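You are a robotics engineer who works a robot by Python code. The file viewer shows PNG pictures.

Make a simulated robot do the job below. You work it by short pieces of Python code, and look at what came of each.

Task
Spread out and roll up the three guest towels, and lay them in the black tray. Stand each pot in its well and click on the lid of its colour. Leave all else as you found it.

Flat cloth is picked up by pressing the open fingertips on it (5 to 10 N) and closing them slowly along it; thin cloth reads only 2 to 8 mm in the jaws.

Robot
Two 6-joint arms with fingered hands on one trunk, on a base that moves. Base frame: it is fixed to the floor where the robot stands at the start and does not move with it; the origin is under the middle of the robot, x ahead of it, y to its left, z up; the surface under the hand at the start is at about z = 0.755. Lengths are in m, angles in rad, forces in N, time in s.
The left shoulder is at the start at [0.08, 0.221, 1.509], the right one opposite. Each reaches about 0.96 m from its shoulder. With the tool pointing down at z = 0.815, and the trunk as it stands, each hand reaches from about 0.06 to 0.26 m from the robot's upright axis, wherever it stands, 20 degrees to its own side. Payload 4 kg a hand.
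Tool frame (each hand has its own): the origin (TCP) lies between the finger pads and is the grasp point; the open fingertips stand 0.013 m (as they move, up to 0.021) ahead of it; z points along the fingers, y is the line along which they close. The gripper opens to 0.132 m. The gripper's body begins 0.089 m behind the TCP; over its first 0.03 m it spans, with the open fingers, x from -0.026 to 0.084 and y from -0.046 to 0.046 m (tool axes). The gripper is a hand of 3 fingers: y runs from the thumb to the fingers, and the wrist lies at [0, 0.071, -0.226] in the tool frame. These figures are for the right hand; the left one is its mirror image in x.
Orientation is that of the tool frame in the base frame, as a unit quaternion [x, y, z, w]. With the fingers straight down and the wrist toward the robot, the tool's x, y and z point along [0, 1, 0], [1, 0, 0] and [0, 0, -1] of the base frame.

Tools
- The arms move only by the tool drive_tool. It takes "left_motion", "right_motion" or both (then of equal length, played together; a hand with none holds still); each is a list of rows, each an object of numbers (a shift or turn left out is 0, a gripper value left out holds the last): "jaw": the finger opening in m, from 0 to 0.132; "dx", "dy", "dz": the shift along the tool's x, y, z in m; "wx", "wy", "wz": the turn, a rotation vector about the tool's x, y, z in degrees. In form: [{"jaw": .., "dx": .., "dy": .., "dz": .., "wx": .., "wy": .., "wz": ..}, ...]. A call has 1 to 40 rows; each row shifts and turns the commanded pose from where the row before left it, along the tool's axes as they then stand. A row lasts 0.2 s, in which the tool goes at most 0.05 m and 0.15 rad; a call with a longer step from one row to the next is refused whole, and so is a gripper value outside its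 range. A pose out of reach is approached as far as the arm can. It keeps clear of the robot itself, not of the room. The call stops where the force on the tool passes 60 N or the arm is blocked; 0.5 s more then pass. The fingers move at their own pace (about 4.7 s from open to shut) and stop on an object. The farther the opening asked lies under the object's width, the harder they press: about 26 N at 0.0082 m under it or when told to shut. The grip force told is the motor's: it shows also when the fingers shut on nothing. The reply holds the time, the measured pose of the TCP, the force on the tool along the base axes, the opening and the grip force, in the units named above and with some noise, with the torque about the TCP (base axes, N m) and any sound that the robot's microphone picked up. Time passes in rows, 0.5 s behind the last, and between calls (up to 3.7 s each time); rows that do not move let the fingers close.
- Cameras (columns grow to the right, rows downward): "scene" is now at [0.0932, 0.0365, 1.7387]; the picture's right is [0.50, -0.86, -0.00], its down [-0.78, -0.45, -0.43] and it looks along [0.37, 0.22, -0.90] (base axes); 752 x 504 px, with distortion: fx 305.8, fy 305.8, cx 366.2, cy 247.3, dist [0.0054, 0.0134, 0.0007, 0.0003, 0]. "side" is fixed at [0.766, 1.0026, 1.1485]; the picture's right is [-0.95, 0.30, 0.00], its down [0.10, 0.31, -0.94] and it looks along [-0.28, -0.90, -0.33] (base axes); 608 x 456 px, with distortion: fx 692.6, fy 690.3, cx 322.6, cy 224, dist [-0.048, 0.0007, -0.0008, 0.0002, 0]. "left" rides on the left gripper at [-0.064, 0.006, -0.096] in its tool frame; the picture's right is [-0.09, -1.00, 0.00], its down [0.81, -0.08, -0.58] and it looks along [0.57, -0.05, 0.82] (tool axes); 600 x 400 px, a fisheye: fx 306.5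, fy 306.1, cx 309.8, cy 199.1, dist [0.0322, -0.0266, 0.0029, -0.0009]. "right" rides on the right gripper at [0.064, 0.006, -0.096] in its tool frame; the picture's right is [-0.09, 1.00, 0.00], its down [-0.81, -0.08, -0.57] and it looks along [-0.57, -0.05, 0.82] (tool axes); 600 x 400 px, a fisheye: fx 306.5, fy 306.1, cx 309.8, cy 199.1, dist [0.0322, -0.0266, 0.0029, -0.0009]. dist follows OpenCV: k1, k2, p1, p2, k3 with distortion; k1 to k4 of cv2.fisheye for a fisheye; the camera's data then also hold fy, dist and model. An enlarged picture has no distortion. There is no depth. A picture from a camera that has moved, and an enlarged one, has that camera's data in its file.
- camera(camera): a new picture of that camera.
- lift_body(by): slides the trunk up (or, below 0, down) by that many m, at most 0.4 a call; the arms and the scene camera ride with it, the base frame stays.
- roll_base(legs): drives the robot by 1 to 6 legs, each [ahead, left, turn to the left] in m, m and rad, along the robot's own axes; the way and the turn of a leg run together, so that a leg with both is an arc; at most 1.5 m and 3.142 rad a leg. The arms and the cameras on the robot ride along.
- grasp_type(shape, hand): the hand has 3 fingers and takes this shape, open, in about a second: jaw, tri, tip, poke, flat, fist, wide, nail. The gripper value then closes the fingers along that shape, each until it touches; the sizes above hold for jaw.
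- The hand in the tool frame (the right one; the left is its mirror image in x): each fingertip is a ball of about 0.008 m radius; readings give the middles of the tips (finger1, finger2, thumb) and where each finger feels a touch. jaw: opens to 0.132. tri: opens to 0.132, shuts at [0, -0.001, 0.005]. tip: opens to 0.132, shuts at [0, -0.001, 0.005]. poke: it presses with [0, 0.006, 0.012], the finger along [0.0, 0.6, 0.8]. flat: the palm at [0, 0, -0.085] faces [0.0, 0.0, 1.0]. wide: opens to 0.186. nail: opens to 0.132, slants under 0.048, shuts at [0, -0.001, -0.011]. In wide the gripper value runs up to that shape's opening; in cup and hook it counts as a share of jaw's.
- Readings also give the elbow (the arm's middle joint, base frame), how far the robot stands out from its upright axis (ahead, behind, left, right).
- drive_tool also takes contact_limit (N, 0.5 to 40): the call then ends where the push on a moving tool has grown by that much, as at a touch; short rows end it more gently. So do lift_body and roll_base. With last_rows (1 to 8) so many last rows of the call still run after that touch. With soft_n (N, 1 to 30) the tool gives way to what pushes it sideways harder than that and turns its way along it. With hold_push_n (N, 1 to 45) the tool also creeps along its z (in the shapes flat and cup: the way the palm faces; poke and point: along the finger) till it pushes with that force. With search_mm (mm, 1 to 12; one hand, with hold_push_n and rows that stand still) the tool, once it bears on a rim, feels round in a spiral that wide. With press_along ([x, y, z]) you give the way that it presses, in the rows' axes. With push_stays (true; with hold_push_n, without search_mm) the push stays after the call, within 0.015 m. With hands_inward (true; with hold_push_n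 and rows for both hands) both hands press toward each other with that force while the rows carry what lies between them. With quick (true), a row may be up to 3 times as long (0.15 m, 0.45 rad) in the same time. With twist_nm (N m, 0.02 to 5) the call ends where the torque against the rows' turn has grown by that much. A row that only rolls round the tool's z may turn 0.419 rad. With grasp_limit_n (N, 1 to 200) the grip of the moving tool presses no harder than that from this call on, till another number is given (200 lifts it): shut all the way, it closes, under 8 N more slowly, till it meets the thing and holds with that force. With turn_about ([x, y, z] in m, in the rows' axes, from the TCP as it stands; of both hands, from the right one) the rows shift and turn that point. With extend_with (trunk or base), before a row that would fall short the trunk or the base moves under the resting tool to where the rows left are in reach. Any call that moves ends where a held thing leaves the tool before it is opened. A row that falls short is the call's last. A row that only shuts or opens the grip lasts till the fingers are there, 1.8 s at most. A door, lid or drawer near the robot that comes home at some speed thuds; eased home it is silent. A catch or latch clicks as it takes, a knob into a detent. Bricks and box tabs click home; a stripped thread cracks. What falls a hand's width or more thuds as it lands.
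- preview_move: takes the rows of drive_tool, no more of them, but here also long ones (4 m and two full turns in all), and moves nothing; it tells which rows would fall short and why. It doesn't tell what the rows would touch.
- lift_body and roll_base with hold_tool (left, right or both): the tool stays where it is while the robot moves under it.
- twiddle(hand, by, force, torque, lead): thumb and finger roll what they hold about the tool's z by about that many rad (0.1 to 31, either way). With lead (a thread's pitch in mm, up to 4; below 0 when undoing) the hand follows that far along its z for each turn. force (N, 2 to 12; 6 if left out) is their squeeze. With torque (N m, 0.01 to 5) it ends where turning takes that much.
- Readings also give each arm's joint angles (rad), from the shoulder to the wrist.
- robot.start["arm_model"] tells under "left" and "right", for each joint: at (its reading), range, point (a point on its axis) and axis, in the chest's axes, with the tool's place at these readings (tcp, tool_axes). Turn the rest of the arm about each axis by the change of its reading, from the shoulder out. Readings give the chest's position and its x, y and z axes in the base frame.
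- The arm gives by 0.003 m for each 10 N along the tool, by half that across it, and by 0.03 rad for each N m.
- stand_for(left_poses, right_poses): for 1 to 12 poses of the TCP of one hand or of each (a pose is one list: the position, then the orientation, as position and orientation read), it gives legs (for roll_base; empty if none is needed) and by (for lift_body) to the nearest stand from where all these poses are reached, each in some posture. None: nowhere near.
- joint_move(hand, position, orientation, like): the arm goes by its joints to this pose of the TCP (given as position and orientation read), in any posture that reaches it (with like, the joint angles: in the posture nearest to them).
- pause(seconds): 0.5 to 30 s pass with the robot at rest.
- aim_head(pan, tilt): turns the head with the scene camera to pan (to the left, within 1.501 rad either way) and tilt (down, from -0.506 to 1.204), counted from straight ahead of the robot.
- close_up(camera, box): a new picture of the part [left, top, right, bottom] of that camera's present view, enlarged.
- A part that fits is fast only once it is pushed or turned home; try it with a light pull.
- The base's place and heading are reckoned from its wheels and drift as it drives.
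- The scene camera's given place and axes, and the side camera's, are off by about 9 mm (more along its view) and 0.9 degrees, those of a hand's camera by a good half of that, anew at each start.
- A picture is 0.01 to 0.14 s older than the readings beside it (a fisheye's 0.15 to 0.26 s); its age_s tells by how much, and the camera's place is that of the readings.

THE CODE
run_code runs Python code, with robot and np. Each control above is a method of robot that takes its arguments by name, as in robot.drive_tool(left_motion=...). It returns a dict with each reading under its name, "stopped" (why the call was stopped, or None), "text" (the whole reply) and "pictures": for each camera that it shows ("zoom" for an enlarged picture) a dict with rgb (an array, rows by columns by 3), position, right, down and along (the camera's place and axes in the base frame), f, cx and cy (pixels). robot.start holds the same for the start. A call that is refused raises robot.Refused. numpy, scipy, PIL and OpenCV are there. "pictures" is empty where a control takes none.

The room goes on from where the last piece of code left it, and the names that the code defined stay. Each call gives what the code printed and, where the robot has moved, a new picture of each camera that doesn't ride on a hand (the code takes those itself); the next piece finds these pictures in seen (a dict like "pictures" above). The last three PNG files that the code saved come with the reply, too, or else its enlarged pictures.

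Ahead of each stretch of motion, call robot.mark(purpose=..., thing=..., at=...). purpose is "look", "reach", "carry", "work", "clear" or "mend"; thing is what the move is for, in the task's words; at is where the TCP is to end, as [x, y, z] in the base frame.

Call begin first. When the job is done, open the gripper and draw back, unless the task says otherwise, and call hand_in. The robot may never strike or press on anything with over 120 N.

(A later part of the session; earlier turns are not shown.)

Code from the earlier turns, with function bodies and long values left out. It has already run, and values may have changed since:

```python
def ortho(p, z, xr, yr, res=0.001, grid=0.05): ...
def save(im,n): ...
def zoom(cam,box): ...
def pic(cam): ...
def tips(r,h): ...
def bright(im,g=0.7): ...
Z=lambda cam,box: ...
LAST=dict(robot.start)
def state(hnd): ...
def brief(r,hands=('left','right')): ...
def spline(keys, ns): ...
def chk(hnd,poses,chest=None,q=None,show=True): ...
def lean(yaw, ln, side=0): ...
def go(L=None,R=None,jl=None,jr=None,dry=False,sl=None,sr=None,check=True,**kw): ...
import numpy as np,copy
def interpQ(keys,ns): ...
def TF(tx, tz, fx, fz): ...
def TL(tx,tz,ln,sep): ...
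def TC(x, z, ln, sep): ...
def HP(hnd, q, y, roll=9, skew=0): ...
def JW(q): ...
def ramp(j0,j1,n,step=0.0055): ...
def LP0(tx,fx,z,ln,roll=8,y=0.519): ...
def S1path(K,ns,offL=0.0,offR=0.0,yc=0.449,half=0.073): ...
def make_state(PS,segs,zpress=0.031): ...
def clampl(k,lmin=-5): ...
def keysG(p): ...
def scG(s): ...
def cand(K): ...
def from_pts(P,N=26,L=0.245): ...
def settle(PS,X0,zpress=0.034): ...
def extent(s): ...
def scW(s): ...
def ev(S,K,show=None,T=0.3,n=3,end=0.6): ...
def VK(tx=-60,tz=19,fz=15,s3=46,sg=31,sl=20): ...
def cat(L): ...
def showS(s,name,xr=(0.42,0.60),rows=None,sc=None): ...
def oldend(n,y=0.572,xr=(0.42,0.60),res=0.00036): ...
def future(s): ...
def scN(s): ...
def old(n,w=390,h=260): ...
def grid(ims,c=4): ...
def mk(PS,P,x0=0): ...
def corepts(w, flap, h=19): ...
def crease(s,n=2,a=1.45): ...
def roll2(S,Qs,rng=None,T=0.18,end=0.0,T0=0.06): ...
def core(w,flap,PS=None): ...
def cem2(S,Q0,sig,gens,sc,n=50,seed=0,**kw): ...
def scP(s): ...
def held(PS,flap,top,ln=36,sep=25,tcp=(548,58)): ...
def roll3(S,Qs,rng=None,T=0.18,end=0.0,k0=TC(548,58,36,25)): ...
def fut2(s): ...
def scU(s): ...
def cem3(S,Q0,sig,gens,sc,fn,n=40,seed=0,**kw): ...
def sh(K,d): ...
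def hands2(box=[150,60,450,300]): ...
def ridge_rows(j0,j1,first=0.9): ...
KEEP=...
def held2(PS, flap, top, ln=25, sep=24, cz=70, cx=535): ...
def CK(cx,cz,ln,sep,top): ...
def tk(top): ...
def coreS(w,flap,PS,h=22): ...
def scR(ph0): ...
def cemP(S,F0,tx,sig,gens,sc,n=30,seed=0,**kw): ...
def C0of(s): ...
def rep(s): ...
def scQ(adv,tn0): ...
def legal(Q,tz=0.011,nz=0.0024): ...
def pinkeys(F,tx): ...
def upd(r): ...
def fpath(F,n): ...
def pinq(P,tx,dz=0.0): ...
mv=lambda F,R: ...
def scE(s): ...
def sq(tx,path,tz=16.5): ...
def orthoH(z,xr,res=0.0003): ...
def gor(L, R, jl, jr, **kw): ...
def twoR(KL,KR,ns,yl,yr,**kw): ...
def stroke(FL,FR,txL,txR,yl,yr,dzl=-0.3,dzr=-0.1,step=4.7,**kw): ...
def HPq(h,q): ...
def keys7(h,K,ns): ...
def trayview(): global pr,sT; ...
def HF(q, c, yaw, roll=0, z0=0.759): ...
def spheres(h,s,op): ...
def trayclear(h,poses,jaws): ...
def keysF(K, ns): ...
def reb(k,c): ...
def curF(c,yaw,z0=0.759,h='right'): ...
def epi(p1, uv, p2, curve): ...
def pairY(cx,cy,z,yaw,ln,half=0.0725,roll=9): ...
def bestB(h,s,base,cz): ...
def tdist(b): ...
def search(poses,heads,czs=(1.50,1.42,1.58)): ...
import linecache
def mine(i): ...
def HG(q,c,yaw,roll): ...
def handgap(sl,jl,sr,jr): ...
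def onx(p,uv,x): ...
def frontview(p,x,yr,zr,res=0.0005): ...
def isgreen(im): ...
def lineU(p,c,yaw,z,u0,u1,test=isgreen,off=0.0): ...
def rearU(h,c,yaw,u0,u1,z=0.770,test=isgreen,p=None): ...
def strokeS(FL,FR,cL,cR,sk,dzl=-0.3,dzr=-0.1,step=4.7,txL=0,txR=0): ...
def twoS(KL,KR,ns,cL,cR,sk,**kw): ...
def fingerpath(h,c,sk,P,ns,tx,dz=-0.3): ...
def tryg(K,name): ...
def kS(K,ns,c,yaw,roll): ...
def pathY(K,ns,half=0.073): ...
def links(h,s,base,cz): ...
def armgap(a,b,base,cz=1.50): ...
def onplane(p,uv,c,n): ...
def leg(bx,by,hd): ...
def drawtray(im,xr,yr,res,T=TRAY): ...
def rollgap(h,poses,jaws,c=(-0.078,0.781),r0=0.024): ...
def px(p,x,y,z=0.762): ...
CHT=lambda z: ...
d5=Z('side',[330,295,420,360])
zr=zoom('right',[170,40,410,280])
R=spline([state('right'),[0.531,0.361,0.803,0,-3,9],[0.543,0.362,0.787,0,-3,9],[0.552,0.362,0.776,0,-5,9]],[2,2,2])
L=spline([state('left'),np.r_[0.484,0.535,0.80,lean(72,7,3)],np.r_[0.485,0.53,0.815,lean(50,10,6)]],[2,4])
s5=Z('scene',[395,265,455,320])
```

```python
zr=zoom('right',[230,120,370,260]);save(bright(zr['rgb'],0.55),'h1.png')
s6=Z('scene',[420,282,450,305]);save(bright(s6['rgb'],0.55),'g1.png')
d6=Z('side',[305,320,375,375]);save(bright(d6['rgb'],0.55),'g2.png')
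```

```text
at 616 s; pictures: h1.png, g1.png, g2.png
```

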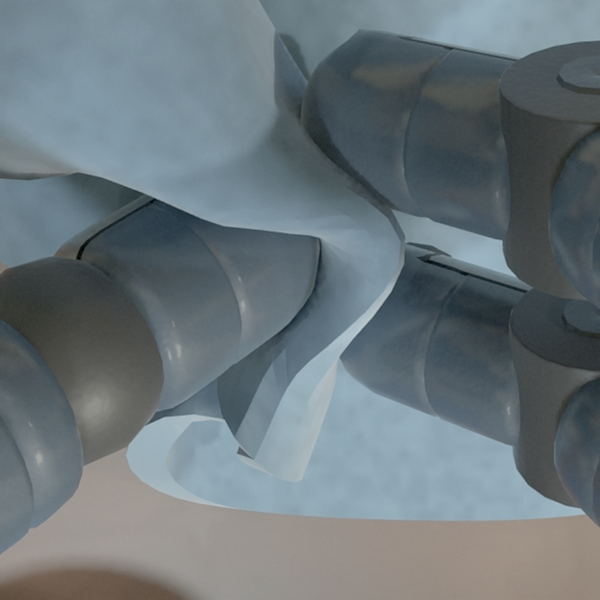

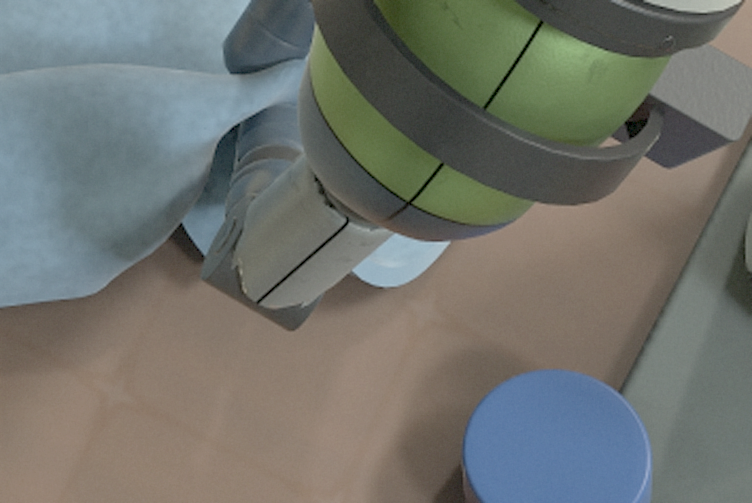

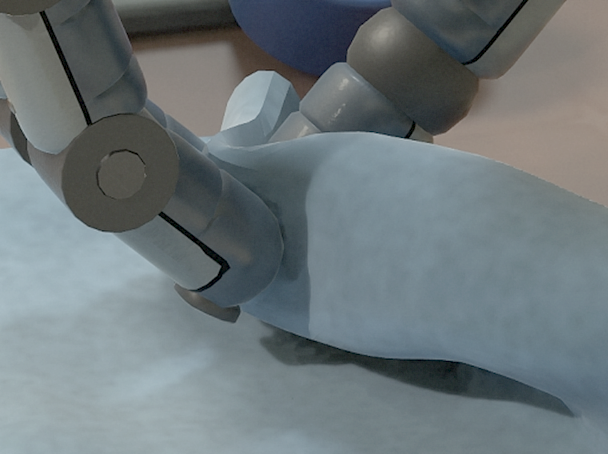

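```python
R=spline([state('right'),[0.53,0.361,0.787,0,-4,9],[0.497,0.360,0.783,0,-5,9]],[2,3])
K=[TC(497,27.5,5,24),TF(470,19,506,26),TF(448,19,504,28)];Q=interpQ(K,[3,4]);R2=[HP('right',q,0.360) for q in Q]
L=spline([state('left'),np.r_[0.485,0.522,0.815,lean(22,12,8)],[0.484,0.517,0.812,0,-10,-9]],[5,7])
jr=[None]*5+[JW(q) for q in Q];chk('right',R+R2);chk('left',L);print(min(handgap(l,0.03,r_,0.02)[0] for l,r_ in zip(L,R+R2)))
gor(L,R+R2,0.034,jr)
s5=Z('scene',[385,265,455,335]);save(bright(s5['rgb'],0.55),'g1.png')
hands2([130,20,450,320]);save(bright(Z('side',[190,270,540,456])['rgb']),'e1.png')
```

```text
right margin,row,joint (np.float64(0.21), 3, 4) max step 0.08 end q [-0.48  0.13  1.2   0.36 -1.76  0.4 ]
left margin,row,joint (np.float64(0.05), 11, 4) max step 0.09 end q [-0.07 -0.01  1.45  0.17 -1.96  0.02]
0.0281
t 618.5 stopped None
  left [0.4845 0.517  0.8117] [ -0.2 -10.1  -9.3] jaw 0.0338 grip 0.2 F [0.9, -0.1, 0.0]
  right [0.4758 0.3599 0.7834] [-0.2 -9.2  9.2] jaw 0.0403 grip 0.0 F [0.1, 0.0, 0.4]
at 619 s; pictures: scene, side, g1.png, h1.png, e1.png
```

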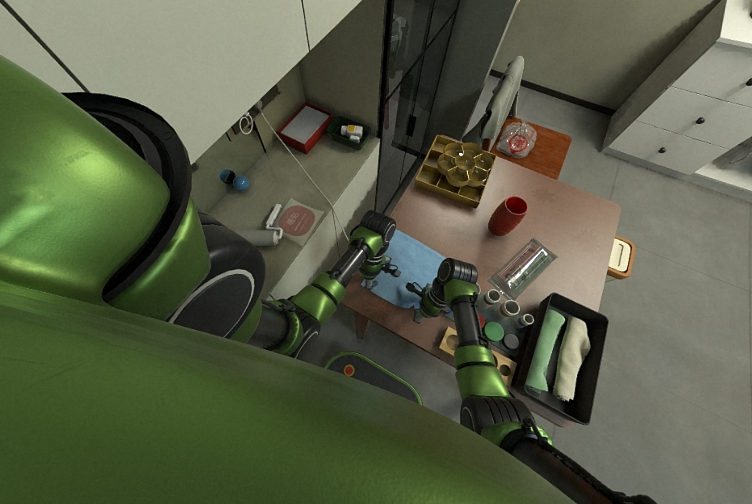

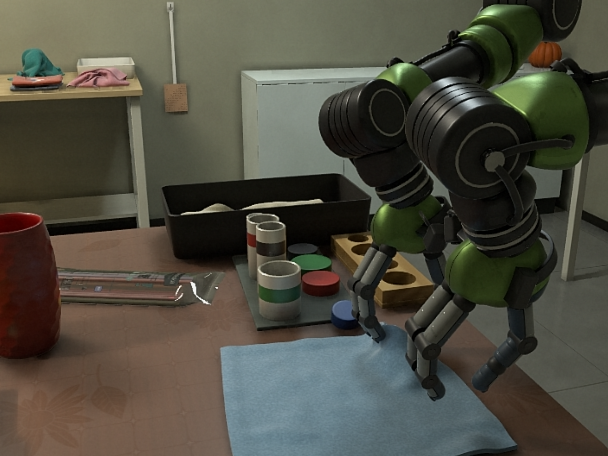

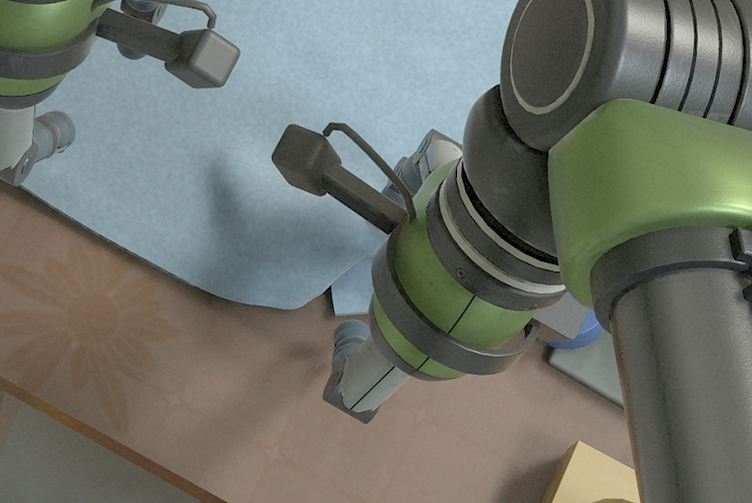

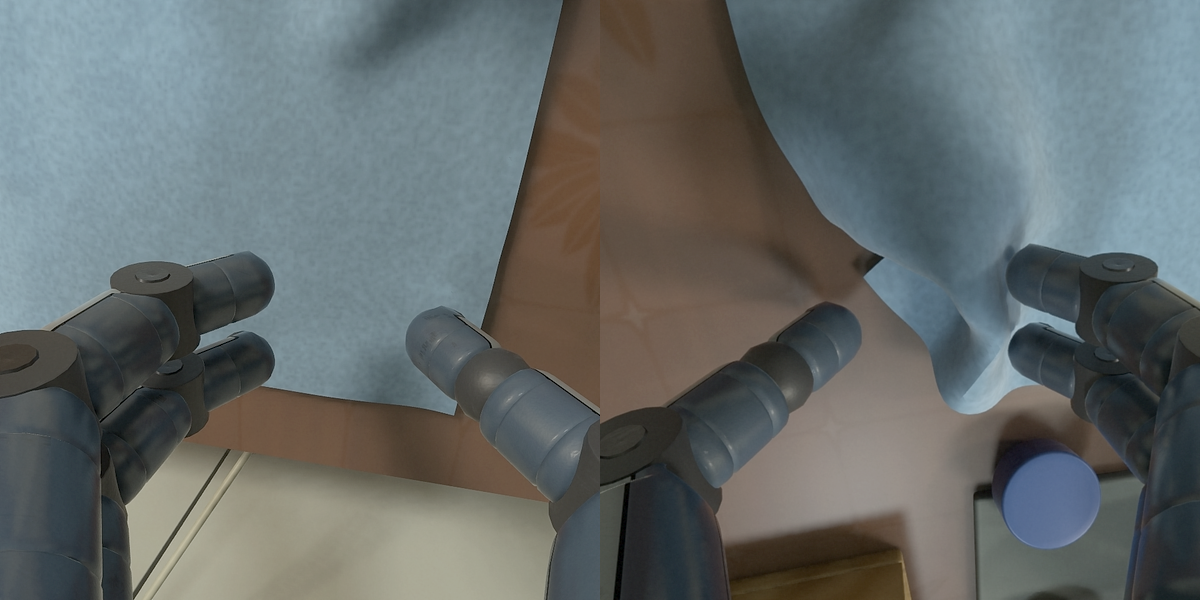

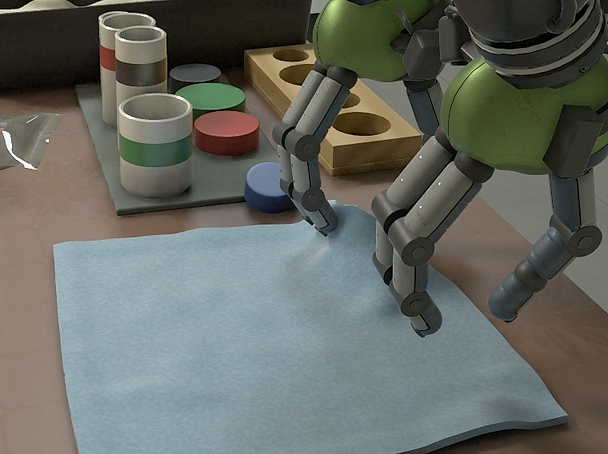

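```python
pr=pic('right');zr=zoom('right',[200,60,400,260])
a=bright(ortho(zr,0.7605,(0.42,0.54),(0.30,0.44),0.00022,0.01));b=bright(ortho(s5,0.7605,(0.42,0.54),(0.30,0.44),0.00022,0.01));save(np.hstack([a,b]),'o1.png')
save(bright(zr['rgb'],0.6),'h1.png');print(tips(LAST,'right'))
sB=Z('scene',[345,215,480,335]);save(bright(ortho(sB,0.76,(0.38,0.74),(0.28,0.62),0.0005,0.02)),'g1.png')
```

```text
[[0.5038 0.3723 0.785 ]
 [0.5047 0.348  0.7811]
 [0.4477 0.3611 0.7742]]
at 619 s; pictures: o1.png, h1.png, g1.png
```

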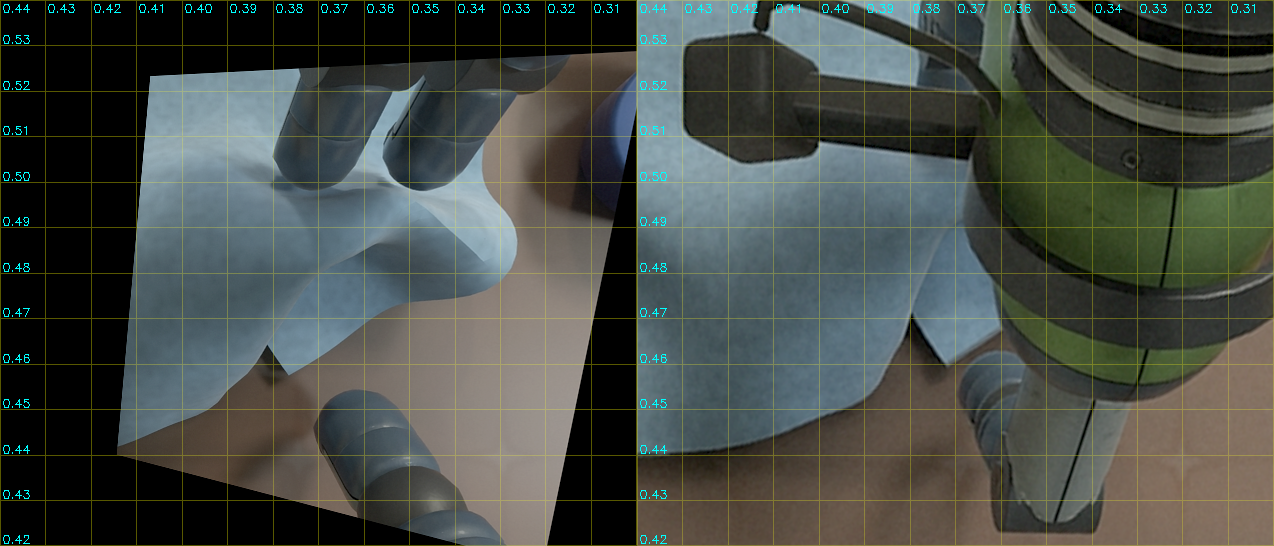

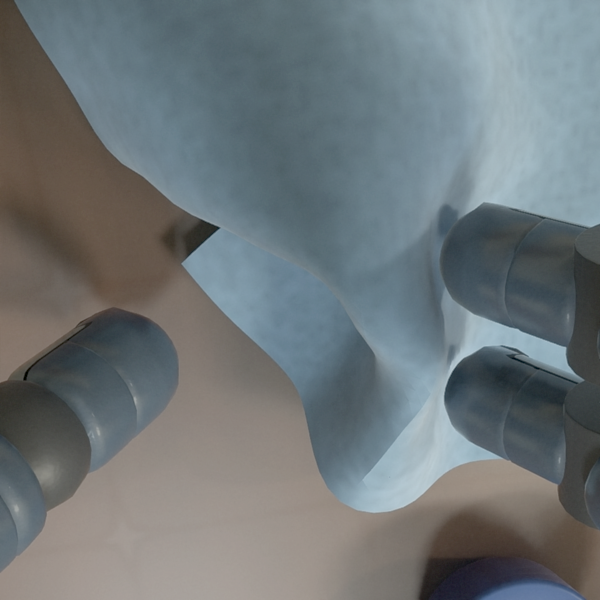

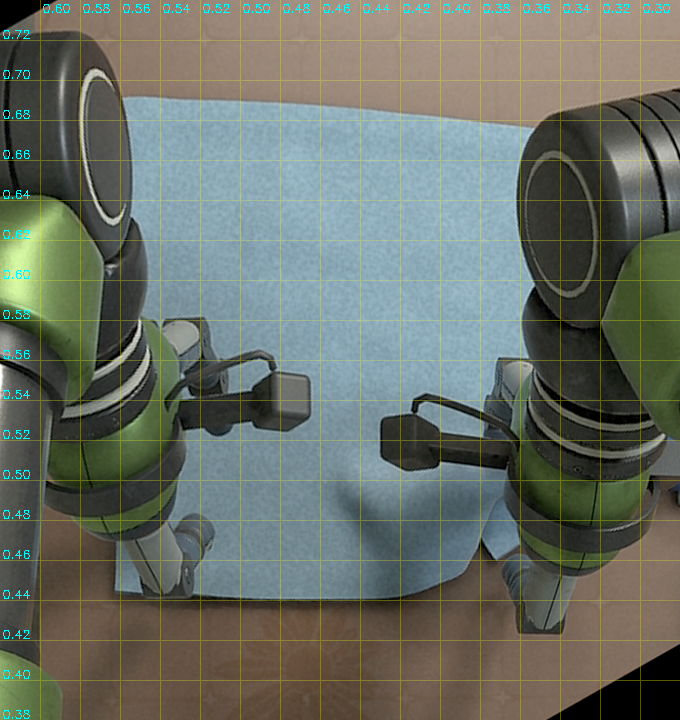

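```python
k=TL(0,12.8,18,56);yw=20
def TH(x,y,z=12.8,yw=20):return HG(TL(0,z,18,56),(x,y),yw,9)
R=spline([state('right'),TH(0.465,0.369,23),TH(0.470,0.370,13.2)],[3,2]);chk('right',R)
robot.mark(purpose='work',thing='blue guest towel',at=[float(v) for v in TH(0.439,0.337)[:3]])
gor(None,R,None,None)
s0=state('right');dz=s0[2]-TH(0.470,0.370,13.2)[2];R=[s0]*2+spline([s0,TH(0.454,0.354,13.2)+[0,0,dz,0,0,0],TH(0.439,0.337,13.2)+[0,0,dz,0,0,0]],[3,3])
go(None,R,None,None,hold_push_n=3)
pr=pic('right');zr=zoom('right',[130,0,450,300]);save(bright(zr['rgb'],0.6),'h1.png');print(tips(LAST,'right'))
sB=Z('scene',[345,215,480,335]);save(bright(ortho(sB,0.76,(0.38,0.74),(0.28,0.62),0.0005,0.02)),'g1.png')
```

```text
right margin,row,joint (np.float64(0.26), 0, 4) max step 0.14 end q [-0.53  0.14  1.18  0.19 -1.69  0.09]
t 620.3 stopped None
  right [0.4932 0.379  0.7812] [ 20.  -17.9   8.9] jaw 0.0403 grip 0.0 F [-0.5, 0.1, 1.2]
t 622.6 stopped None
  right [0.467  0.3496 0.7772] [ 19.9 -18.    9.2] jaw 0.0384 grip 0.1 F [3.0, 3.1, 10.9]
[[0.4885 0.3707 0.783 ]
 [0.4983 0.3483 0.7794]
 [0.4455 0.3417 0.7665]]
at 623 s; pictures: scene, side, h1.png, g1.png
```

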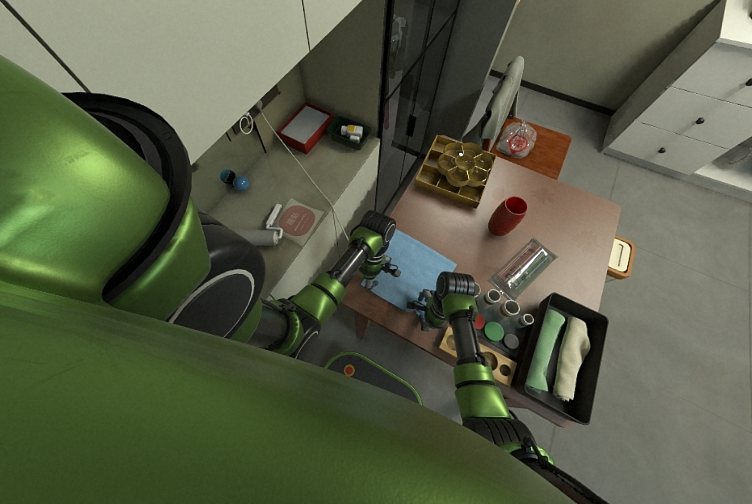

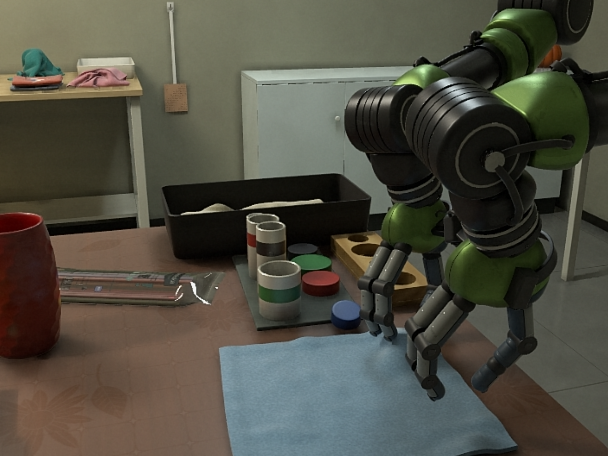

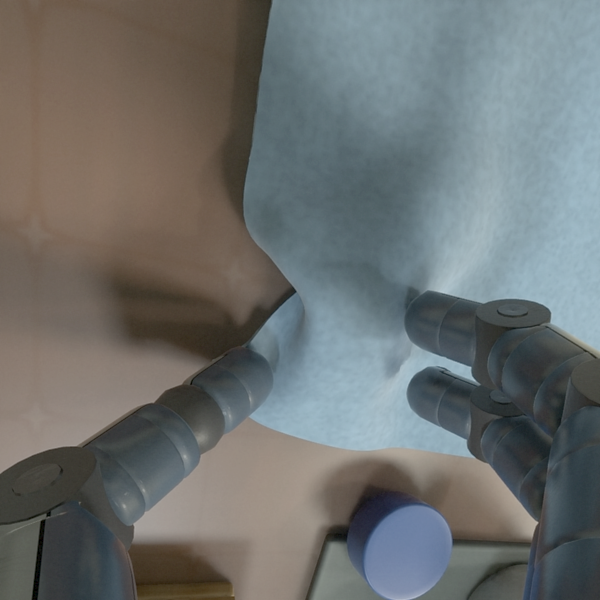

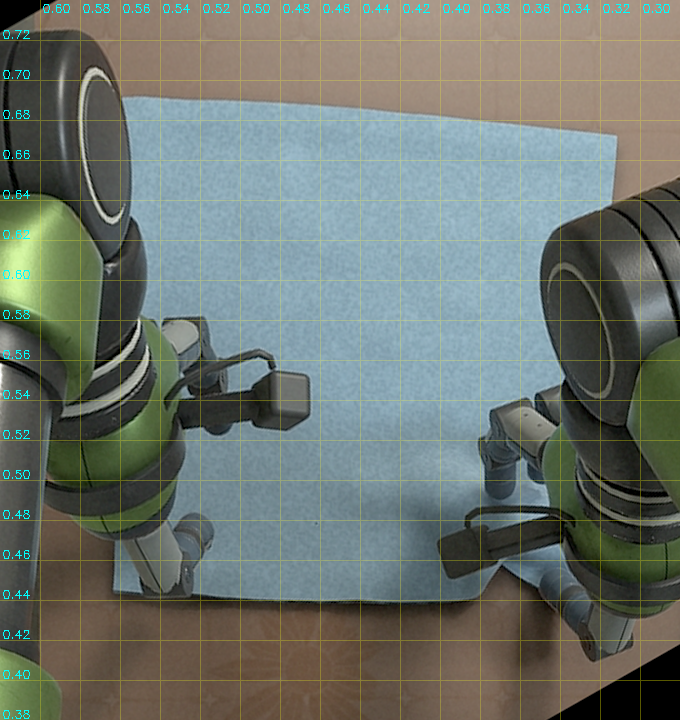

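```python
s0=state('right');e=s0+np.array([-0.012,-0.009,0.001,0,0,0])
hv=HP('right',TF(446,38,496,43),0.372)
R=spline([s0,e],[3])+[e]+spline([e,e+np.array([0.003,0.004,0.02,-4,2,0]),hv],[2,4]);chk('right',R)
gor(None,R,None,[None]*6+[0.034]*4)
orthoH(0.7603,(0.41,0.54))
save(bright(Z('side',[190,270,540,456])['rgb']),'e1.png')
sB=Z('scene',[345,215,480,335]);save(bright(ortho(sB,0.76,(0.38,0.74),(0.28,0.62),0.0005,0.02)),'o1.png')
```

```text
right margin,row,joint (np.float64(0.17), 8, 4) max step 0.09 end q [-0.5   0.15  1.21  0.4  -1.84  0.44]
t 626.9 stopped None
  right [0.4683 0.3706 0.7962] [ 0.3 -5.8  8.8] jaw 0.0338 grip 0.0 F [0.0, 0.2, 0.4]
at 627 s; pictures: scene, side, h1.png, e1.png, o1.png
```

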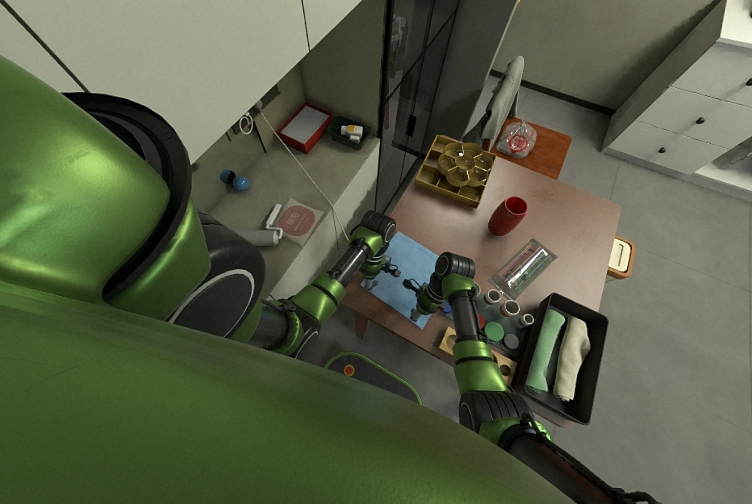

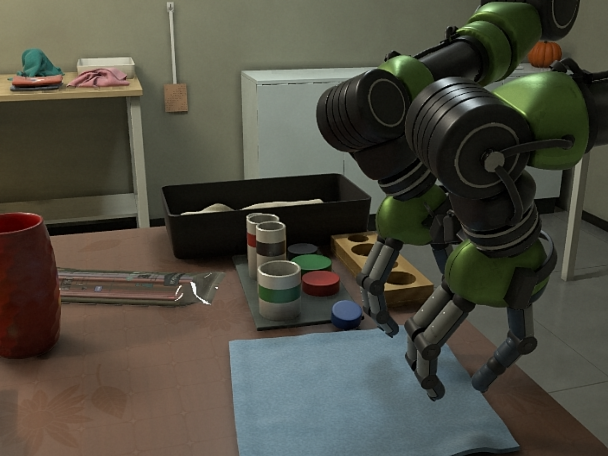

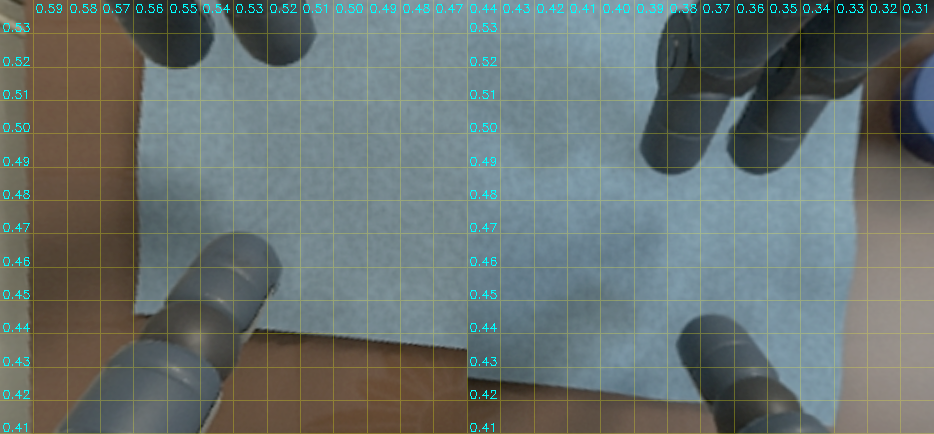

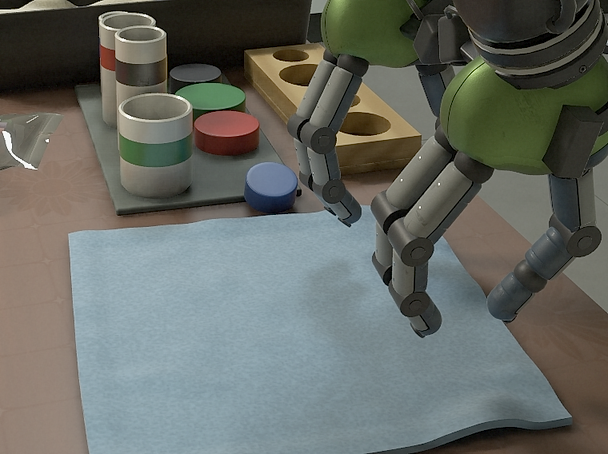

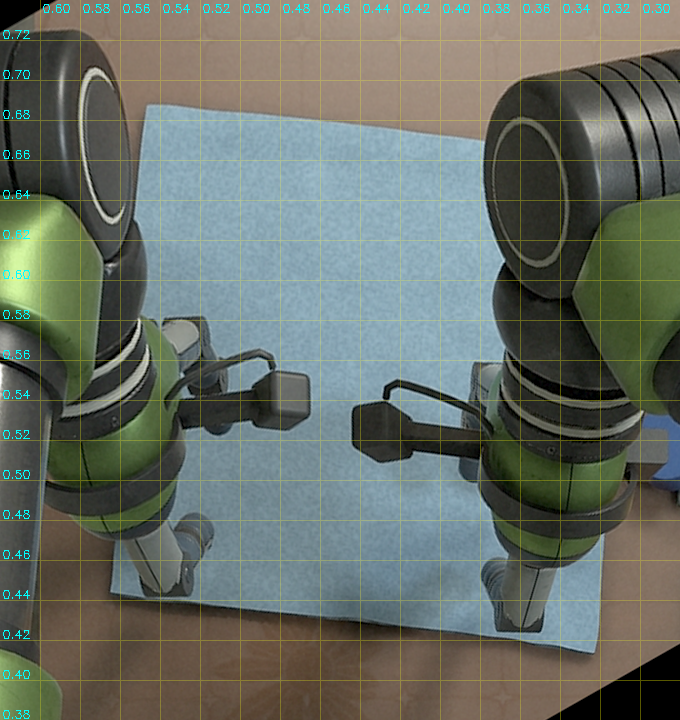

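```python
import inspect
sB=Z('scene',[345,215,480,335])
save(ortho(sB,0.76,(0.36,0.72),(0.28,0.62),0.0005,0.02),'o1.png')
pl=pic('left');pr=pic('right')
save(np.hstack([bright(pl['rgb']),bright(pr['rgb'])]),'h1.png')
save(bright(pic('side')['rgb']),'s1.png')
brief(LAST)
```

```text
t 626.9 stopped None
  left [0.4848 0.5171 0.8117] [  0.  -10.1  -9.3] jaw 0.0338 grip 0.1 F [0.9, -0.9, -0.4]
  right [0.4683 0.3706 0.7962] [ 0.3 -5.8  8.8] jaw 0.0338 grip 0.0 F [0.0, 0.2, 0.4]
at 627 s; pictures: o1.png, h1.png, s1.png
```

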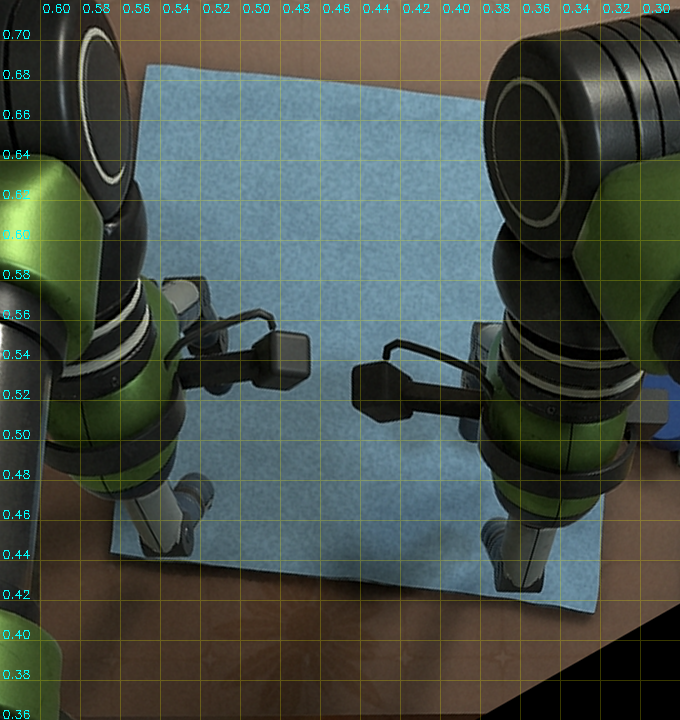

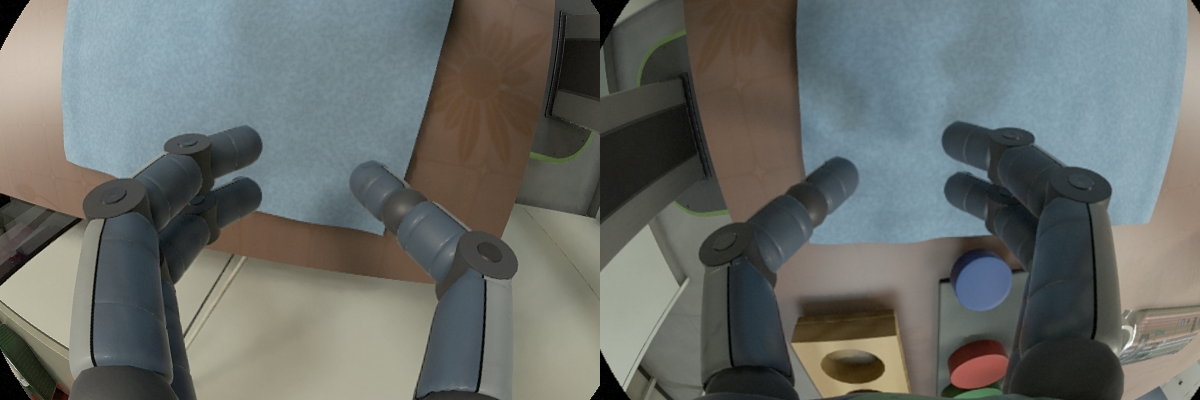

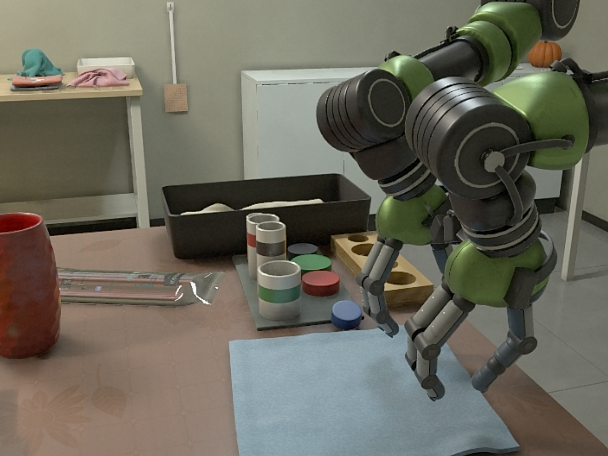

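```python
import re
N=0
while linecache.getlines('code%d'%(N+1)) or N<5: N+=1
print(N)
hits=[i for i in range(1,400) if "'wx':-0.2" in mine(i) or '"wx":-0.2' in mine(i) or 'wx=-0.2' in mine(i)]
print(hits)
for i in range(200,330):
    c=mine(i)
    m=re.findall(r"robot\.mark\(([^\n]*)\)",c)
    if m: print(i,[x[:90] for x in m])
```

```text
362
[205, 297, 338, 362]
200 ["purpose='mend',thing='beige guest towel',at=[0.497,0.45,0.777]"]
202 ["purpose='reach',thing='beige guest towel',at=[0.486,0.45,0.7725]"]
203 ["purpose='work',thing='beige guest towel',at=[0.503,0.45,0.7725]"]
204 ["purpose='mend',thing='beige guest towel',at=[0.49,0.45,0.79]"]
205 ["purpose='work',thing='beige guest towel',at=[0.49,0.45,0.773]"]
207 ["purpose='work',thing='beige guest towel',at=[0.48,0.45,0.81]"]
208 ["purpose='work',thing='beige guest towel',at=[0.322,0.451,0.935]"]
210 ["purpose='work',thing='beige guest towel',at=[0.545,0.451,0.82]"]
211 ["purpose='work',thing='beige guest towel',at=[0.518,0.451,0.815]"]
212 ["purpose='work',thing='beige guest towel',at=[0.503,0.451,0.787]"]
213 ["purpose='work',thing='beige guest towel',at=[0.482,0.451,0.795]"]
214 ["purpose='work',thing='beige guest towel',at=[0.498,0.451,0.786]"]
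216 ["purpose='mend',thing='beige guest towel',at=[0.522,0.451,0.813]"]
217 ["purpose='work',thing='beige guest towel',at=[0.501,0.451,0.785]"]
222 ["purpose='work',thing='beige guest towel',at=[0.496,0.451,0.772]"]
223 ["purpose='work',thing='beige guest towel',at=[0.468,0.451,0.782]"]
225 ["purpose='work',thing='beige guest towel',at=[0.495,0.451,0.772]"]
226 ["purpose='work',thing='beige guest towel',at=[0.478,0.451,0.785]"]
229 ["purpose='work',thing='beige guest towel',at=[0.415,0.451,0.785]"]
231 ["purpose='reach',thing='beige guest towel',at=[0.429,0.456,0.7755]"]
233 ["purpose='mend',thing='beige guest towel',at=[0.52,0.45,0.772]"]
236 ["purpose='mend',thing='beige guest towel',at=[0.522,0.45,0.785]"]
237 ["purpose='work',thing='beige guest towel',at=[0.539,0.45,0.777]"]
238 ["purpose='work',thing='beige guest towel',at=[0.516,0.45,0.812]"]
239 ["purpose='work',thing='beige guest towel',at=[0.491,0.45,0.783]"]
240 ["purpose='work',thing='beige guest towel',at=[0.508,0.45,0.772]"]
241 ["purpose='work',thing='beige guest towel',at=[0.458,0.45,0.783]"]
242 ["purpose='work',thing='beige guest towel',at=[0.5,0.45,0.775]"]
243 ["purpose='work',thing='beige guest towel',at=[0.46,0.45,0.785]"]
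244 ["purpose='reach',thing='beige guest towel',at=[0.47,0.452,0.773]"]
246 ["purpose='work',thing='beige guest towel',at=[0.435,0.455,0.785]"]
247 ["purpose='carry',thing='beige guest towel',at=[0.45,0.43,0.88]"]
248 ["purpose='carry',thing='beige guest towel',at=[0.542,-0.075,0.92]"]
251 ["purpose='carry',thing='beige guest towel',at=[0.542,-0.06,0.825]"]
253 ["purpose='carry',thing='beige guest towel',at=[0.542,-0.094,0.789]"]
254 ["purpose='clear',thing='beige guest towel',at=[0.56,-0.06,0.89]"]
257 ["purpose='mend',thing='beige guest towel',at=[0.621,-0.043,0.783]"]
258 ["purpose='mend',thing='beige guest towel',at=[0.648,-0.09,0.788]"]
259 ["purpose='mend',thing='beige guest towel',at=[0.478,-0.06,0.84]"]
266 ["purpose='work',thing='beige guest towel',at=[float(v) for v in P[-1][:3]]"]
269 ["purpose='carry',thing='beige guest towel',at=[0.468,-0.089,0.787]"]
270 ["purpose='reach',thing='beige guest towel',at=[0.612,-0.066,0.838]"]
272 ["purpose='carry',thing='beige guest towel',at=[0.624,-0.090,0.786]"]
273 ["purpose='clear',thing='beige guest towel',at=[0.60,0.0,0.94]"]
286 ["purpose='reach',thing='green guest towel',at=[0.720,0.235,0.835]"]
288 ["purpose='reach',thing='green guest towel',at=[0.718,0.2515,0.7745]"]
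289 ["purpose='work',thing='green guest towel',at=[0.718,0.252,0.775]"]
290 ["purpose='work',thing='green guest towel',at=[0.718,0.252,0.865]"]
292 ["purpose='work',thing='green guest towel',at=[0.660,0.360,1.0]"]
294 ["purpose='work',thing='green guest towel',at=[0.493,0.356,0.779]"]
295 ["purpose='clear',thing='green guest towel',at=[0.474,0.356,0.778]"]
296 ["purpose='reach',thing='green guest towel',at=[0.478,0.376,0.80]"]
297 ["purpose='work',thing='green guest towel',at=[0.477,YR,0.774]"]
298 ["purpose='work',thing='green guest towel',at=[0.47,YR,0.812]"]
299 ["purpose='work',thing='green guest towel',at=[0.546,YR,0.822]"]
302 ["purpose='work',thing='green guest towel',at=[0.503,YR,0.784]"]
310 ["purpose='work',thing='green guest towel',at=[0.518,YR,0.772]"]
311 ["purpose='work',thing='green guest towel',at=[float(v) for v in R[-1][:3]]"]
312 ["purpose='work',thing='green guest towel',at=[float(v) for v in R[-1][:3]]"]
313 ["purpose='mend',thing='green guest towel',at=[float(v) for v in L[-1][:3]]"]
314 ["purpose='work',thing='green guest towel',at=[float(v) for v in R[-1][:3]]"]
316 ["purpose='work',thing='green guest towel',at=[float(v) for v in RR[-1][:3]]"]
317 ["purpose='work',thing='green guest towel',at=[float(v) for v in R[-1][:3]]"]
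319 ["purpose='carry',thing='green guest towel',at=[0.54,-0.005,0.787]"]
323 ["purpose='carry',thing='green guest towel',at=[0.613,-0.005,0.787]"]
at 627 s; pictures: none, as the robot has not moved
```

```python
def isblue(im):
    im=im.astype(float);return im[...,2]>im[...,0]*1.12+2
pl=pic('left');pr=pic('right')
save(np.hstack([bright(ortho(pl,0.7603,(0.39,0.54),(0.44,0.60),0.0003,0.01)),bright(ortho(pr,0.7603,(0.39,0.54),(0.29,0.45),0.0003,0.01))]),'h1.png')
for nm,p,ys in(('l',pl,(0.45,0.47,0.49,0.50)),('r',pr,(0.38,0.40,0.42,0.44,0.46))):
    for y in ys:
        u,m=lineU(p,(0.39,y),0,0.7603,0,90,isblue);i=np.argmax(m);print(nm,y,round(0.39+u[i]/1e3,4))
for y in np.arange(0.33,0.57,0.02):
    u,m=lineU(sB,(0.39,y),0,0.7603,0,90,isblue);i=np.argmax(m);print('s',round(y,2),round(0.39+u[i]/1e3,4))
```

```text
l 0.45 0.4345
l 0.47 0.437
l 0.49 0.439
l 0.5 0.44
r 0.38 0.42
r 0.4 0.423
r 0.42 0.4255
r 0.44 0.427
r 0.46 0.39
s 0.33 0.414
s 0.35 0.4175
s 0.37 0.4215
s 0.39 0.4235
s 0.41 0.426
s 0.43 0.429
s 0.45 0.431
s 0.47 0.4325
s 0.49 0.4345
s 0.51 0.437
s 0.53 0.4395
s 0.55 0.441
at 627 s; pictures: h1.png
```

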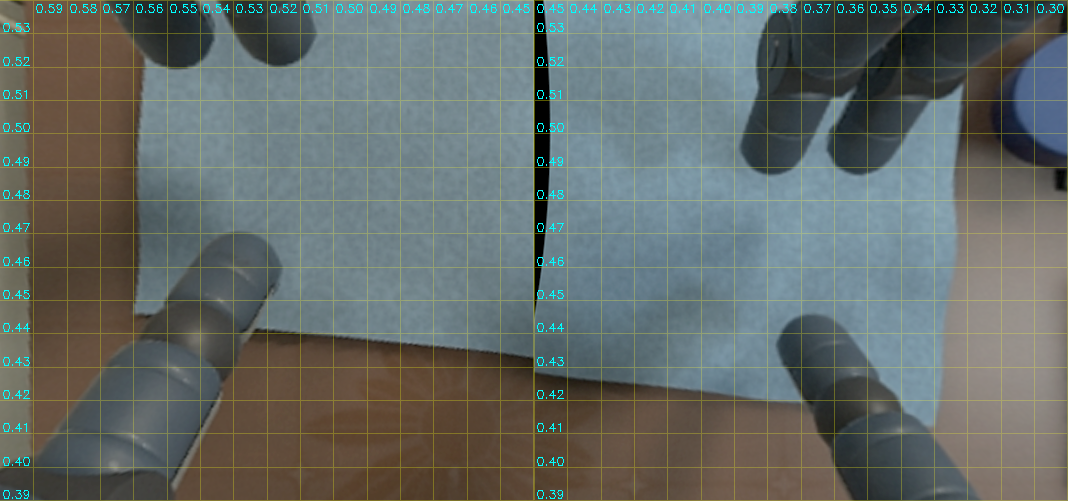

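```python
KEEP['blueflat']=sB
SKB=-7.5;cLb=np.array([0.440,0.5158]);cRb=np.array([0.420,0.3718])
a=HG(TF(11,14,61,16),cLb,SKB,-9);b=HG(TF(11,14,61,16),cRb,SKB,9)
sl,sr=state('left'),state('right')
up_=np.array([0,0,0.012,0,0,0])
L=spline([sl,a+up_+(sl-a)*[0.15,0.15,0,0.15,0.15,0.15],a],[3,2]);R=spline([sr,b+up_*0.8+(sr-b)*[0.15,0.15,0,0.15,0.15,0.15],b],[3,2])
chk('left',L);chk('right',R);print(a,b,JW(TF(11,14,61,16)))
robot.mark(purpose='work',thing='blue guest towel',at=[float(v) for v in b[:3]])
gor(L,R,JW(TF(11,14,61,16)),JW(TF(11,14,61,16)))
rows=[{'dz':0.0}]*3
for j in(0.029,0.024,0.019,0.014):rows+=[{'jaw':j,'wx':-0.2},{'dz':0.0}]
r=upd(robot.drive_tool(left_motion=rows,right_motion=rows,hold_push_n=6,grasp_limit_n=14));brief(r)
print({k:v for k,v in LAST.items() if 'touch' in k});print(tips(LAST,'left'),tips(LAST,'right'))
hands2();save(bright(Z('side',[330,310,540,456])['rgb']),'e1.png')
```

```text
left margin,row,joint (np.float64(0.03), 1, 4) max step 0.10 end q [-0.1   0.11  1.18  0.11 -1.95 -0.08]
right margin,row,joint (np.float64(0.19), 0, 4) max step 0.04 end q [-0.48  0.15  1.12  0.47 -1.76  0.52]
[ 0.4755  0.5111  0.775  -7.5    -2.2906 -9.    ] [ 0.4555  0.3671  0.775  -7.5    -2.2906  9.    ] 0.03353998401278722
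t 628.3 stopped None
  left [0.4753 0.511  0.7754] [-7.5 -2.4 -9. ] jaw 0.0341 grip 0.1 F [0.2, -0.1, 0.1]
  right [0.4553 0.367  0.7752] [-7.5 -2.3  8.9] jaw 0.0338 grip 0.0 F [0.1, 0.3, 0.9]
t 631.2 stopped None
  left [0.4763 0.51   0.7704] [-7.5 -2.9 -8.5] jaw 0.0118 grip 1.1 F [1.5, 0.8, 8.4]
  right [0.456  0.3678 0.7708] [-7.5 -2.9  9. ] jaw 0.013 grip 1.3 F [0.3, -1.1, 6.2]
{}
[[0.4861 0.496  0.7689]
 [0.4878 0.52   0.7663]
 [0.4668 0.5108 0.7689]] [[0.4694 0.378  0.7694]
 [0.4656 0.3549 0.7671]
 [0.4449 0.3692 0.768 ]]
at 631 s; pictures: scene, side, h1.png, e1.png
```

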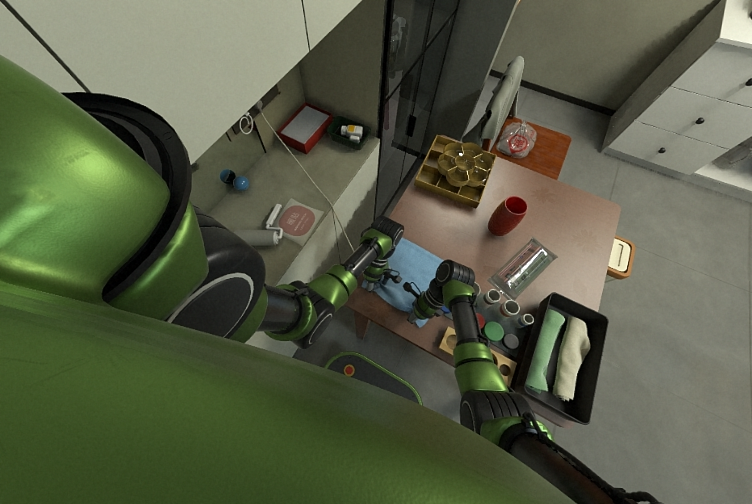

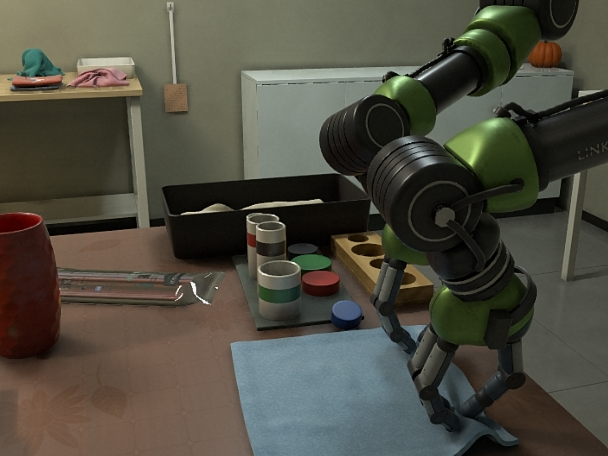

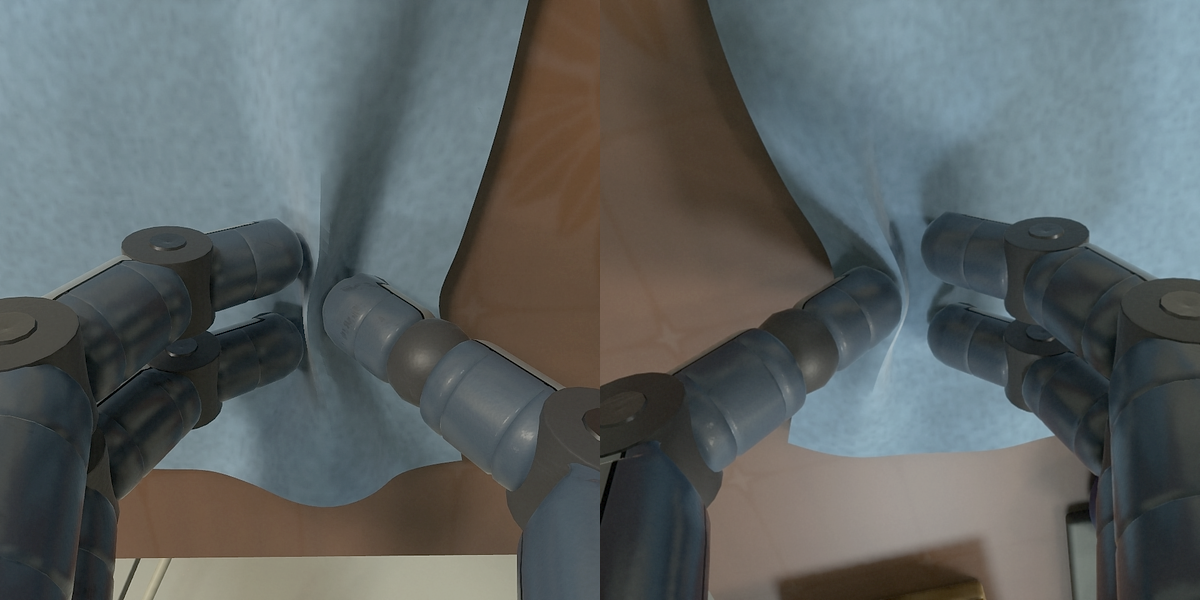

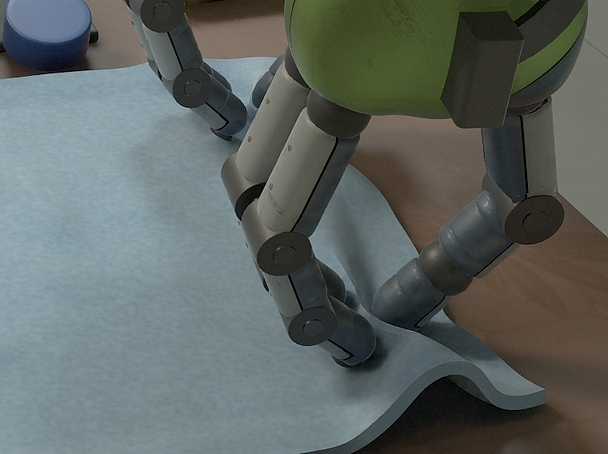

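```python
rows=[{'jaw':0.005},{'dz':0.0},{'jaw':0.0},{'dz':0.0},{'dz':0.0}]
r=upd(robot.drive_tool(left_motion=rows,right_motion=rows,hold_push_n=6,grasp_limit_n=14));brief(r)
hands2();save(bright(Z('side',[330,290,540,456])['rgb']),'e1.png')
ok=min(LAST['left_grip_width'],LAST['right_grip_width'])>0.005
print(ok,tips(LAST,'left'),tips(LAST,'right'))
if ok:
    YL,YR=0.5165,0.3715;YC2=0.444
    robot.mark(purpose='work',thing='blue guest towel',at=[0.47,YR,0.812])
    L,R=S1path([(0.470,0.812,12)],[4],0,0,yc=YC2,half=0.0725)
    gor(L,R,None,None)
    hands2();save(bright(Z('side',[330,290,540,456])['rgb']),'e1.png')
```

```text
t 633.1 stopped None
  left [0.4763 0.5098 0.7698] [-7.5 -3.1 -8.7] jaw 0.0105 grip 13.9 F [1.4, -0.8, 6.2]
  right [0.4564 0.3684 0.7699] [-7.5 -2.9  9. ] jaw 0.0109 grip 13.8 F [1.0, -1.0, 6.6]
True [[0.4826 0.4962 0.7684]
 [0.4871 0.5196 0.7657]
 [0.4697 0.5102 0.7692]] [[0.4663 0.38   0.7695]
 [0.4625 0.3558 0.7661]
 [0.4503 0.3693 0.77  ]]
t 634.5 stopped None
  left [0.4694 0.5164 0.8097] [  0.5 -12.   -9.3] jaw 0.0077 grip 13.6 F [0.6, -1.6, -0.7]
  right [0.4689 0.3711 0.81  ] [  0.  -12.3   8.7] jaw 0.0074 grip 14.0 F [0.1, 1.1, 0.3]
at 635 s; pictures: scene, side, h1.png, e1.png
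```

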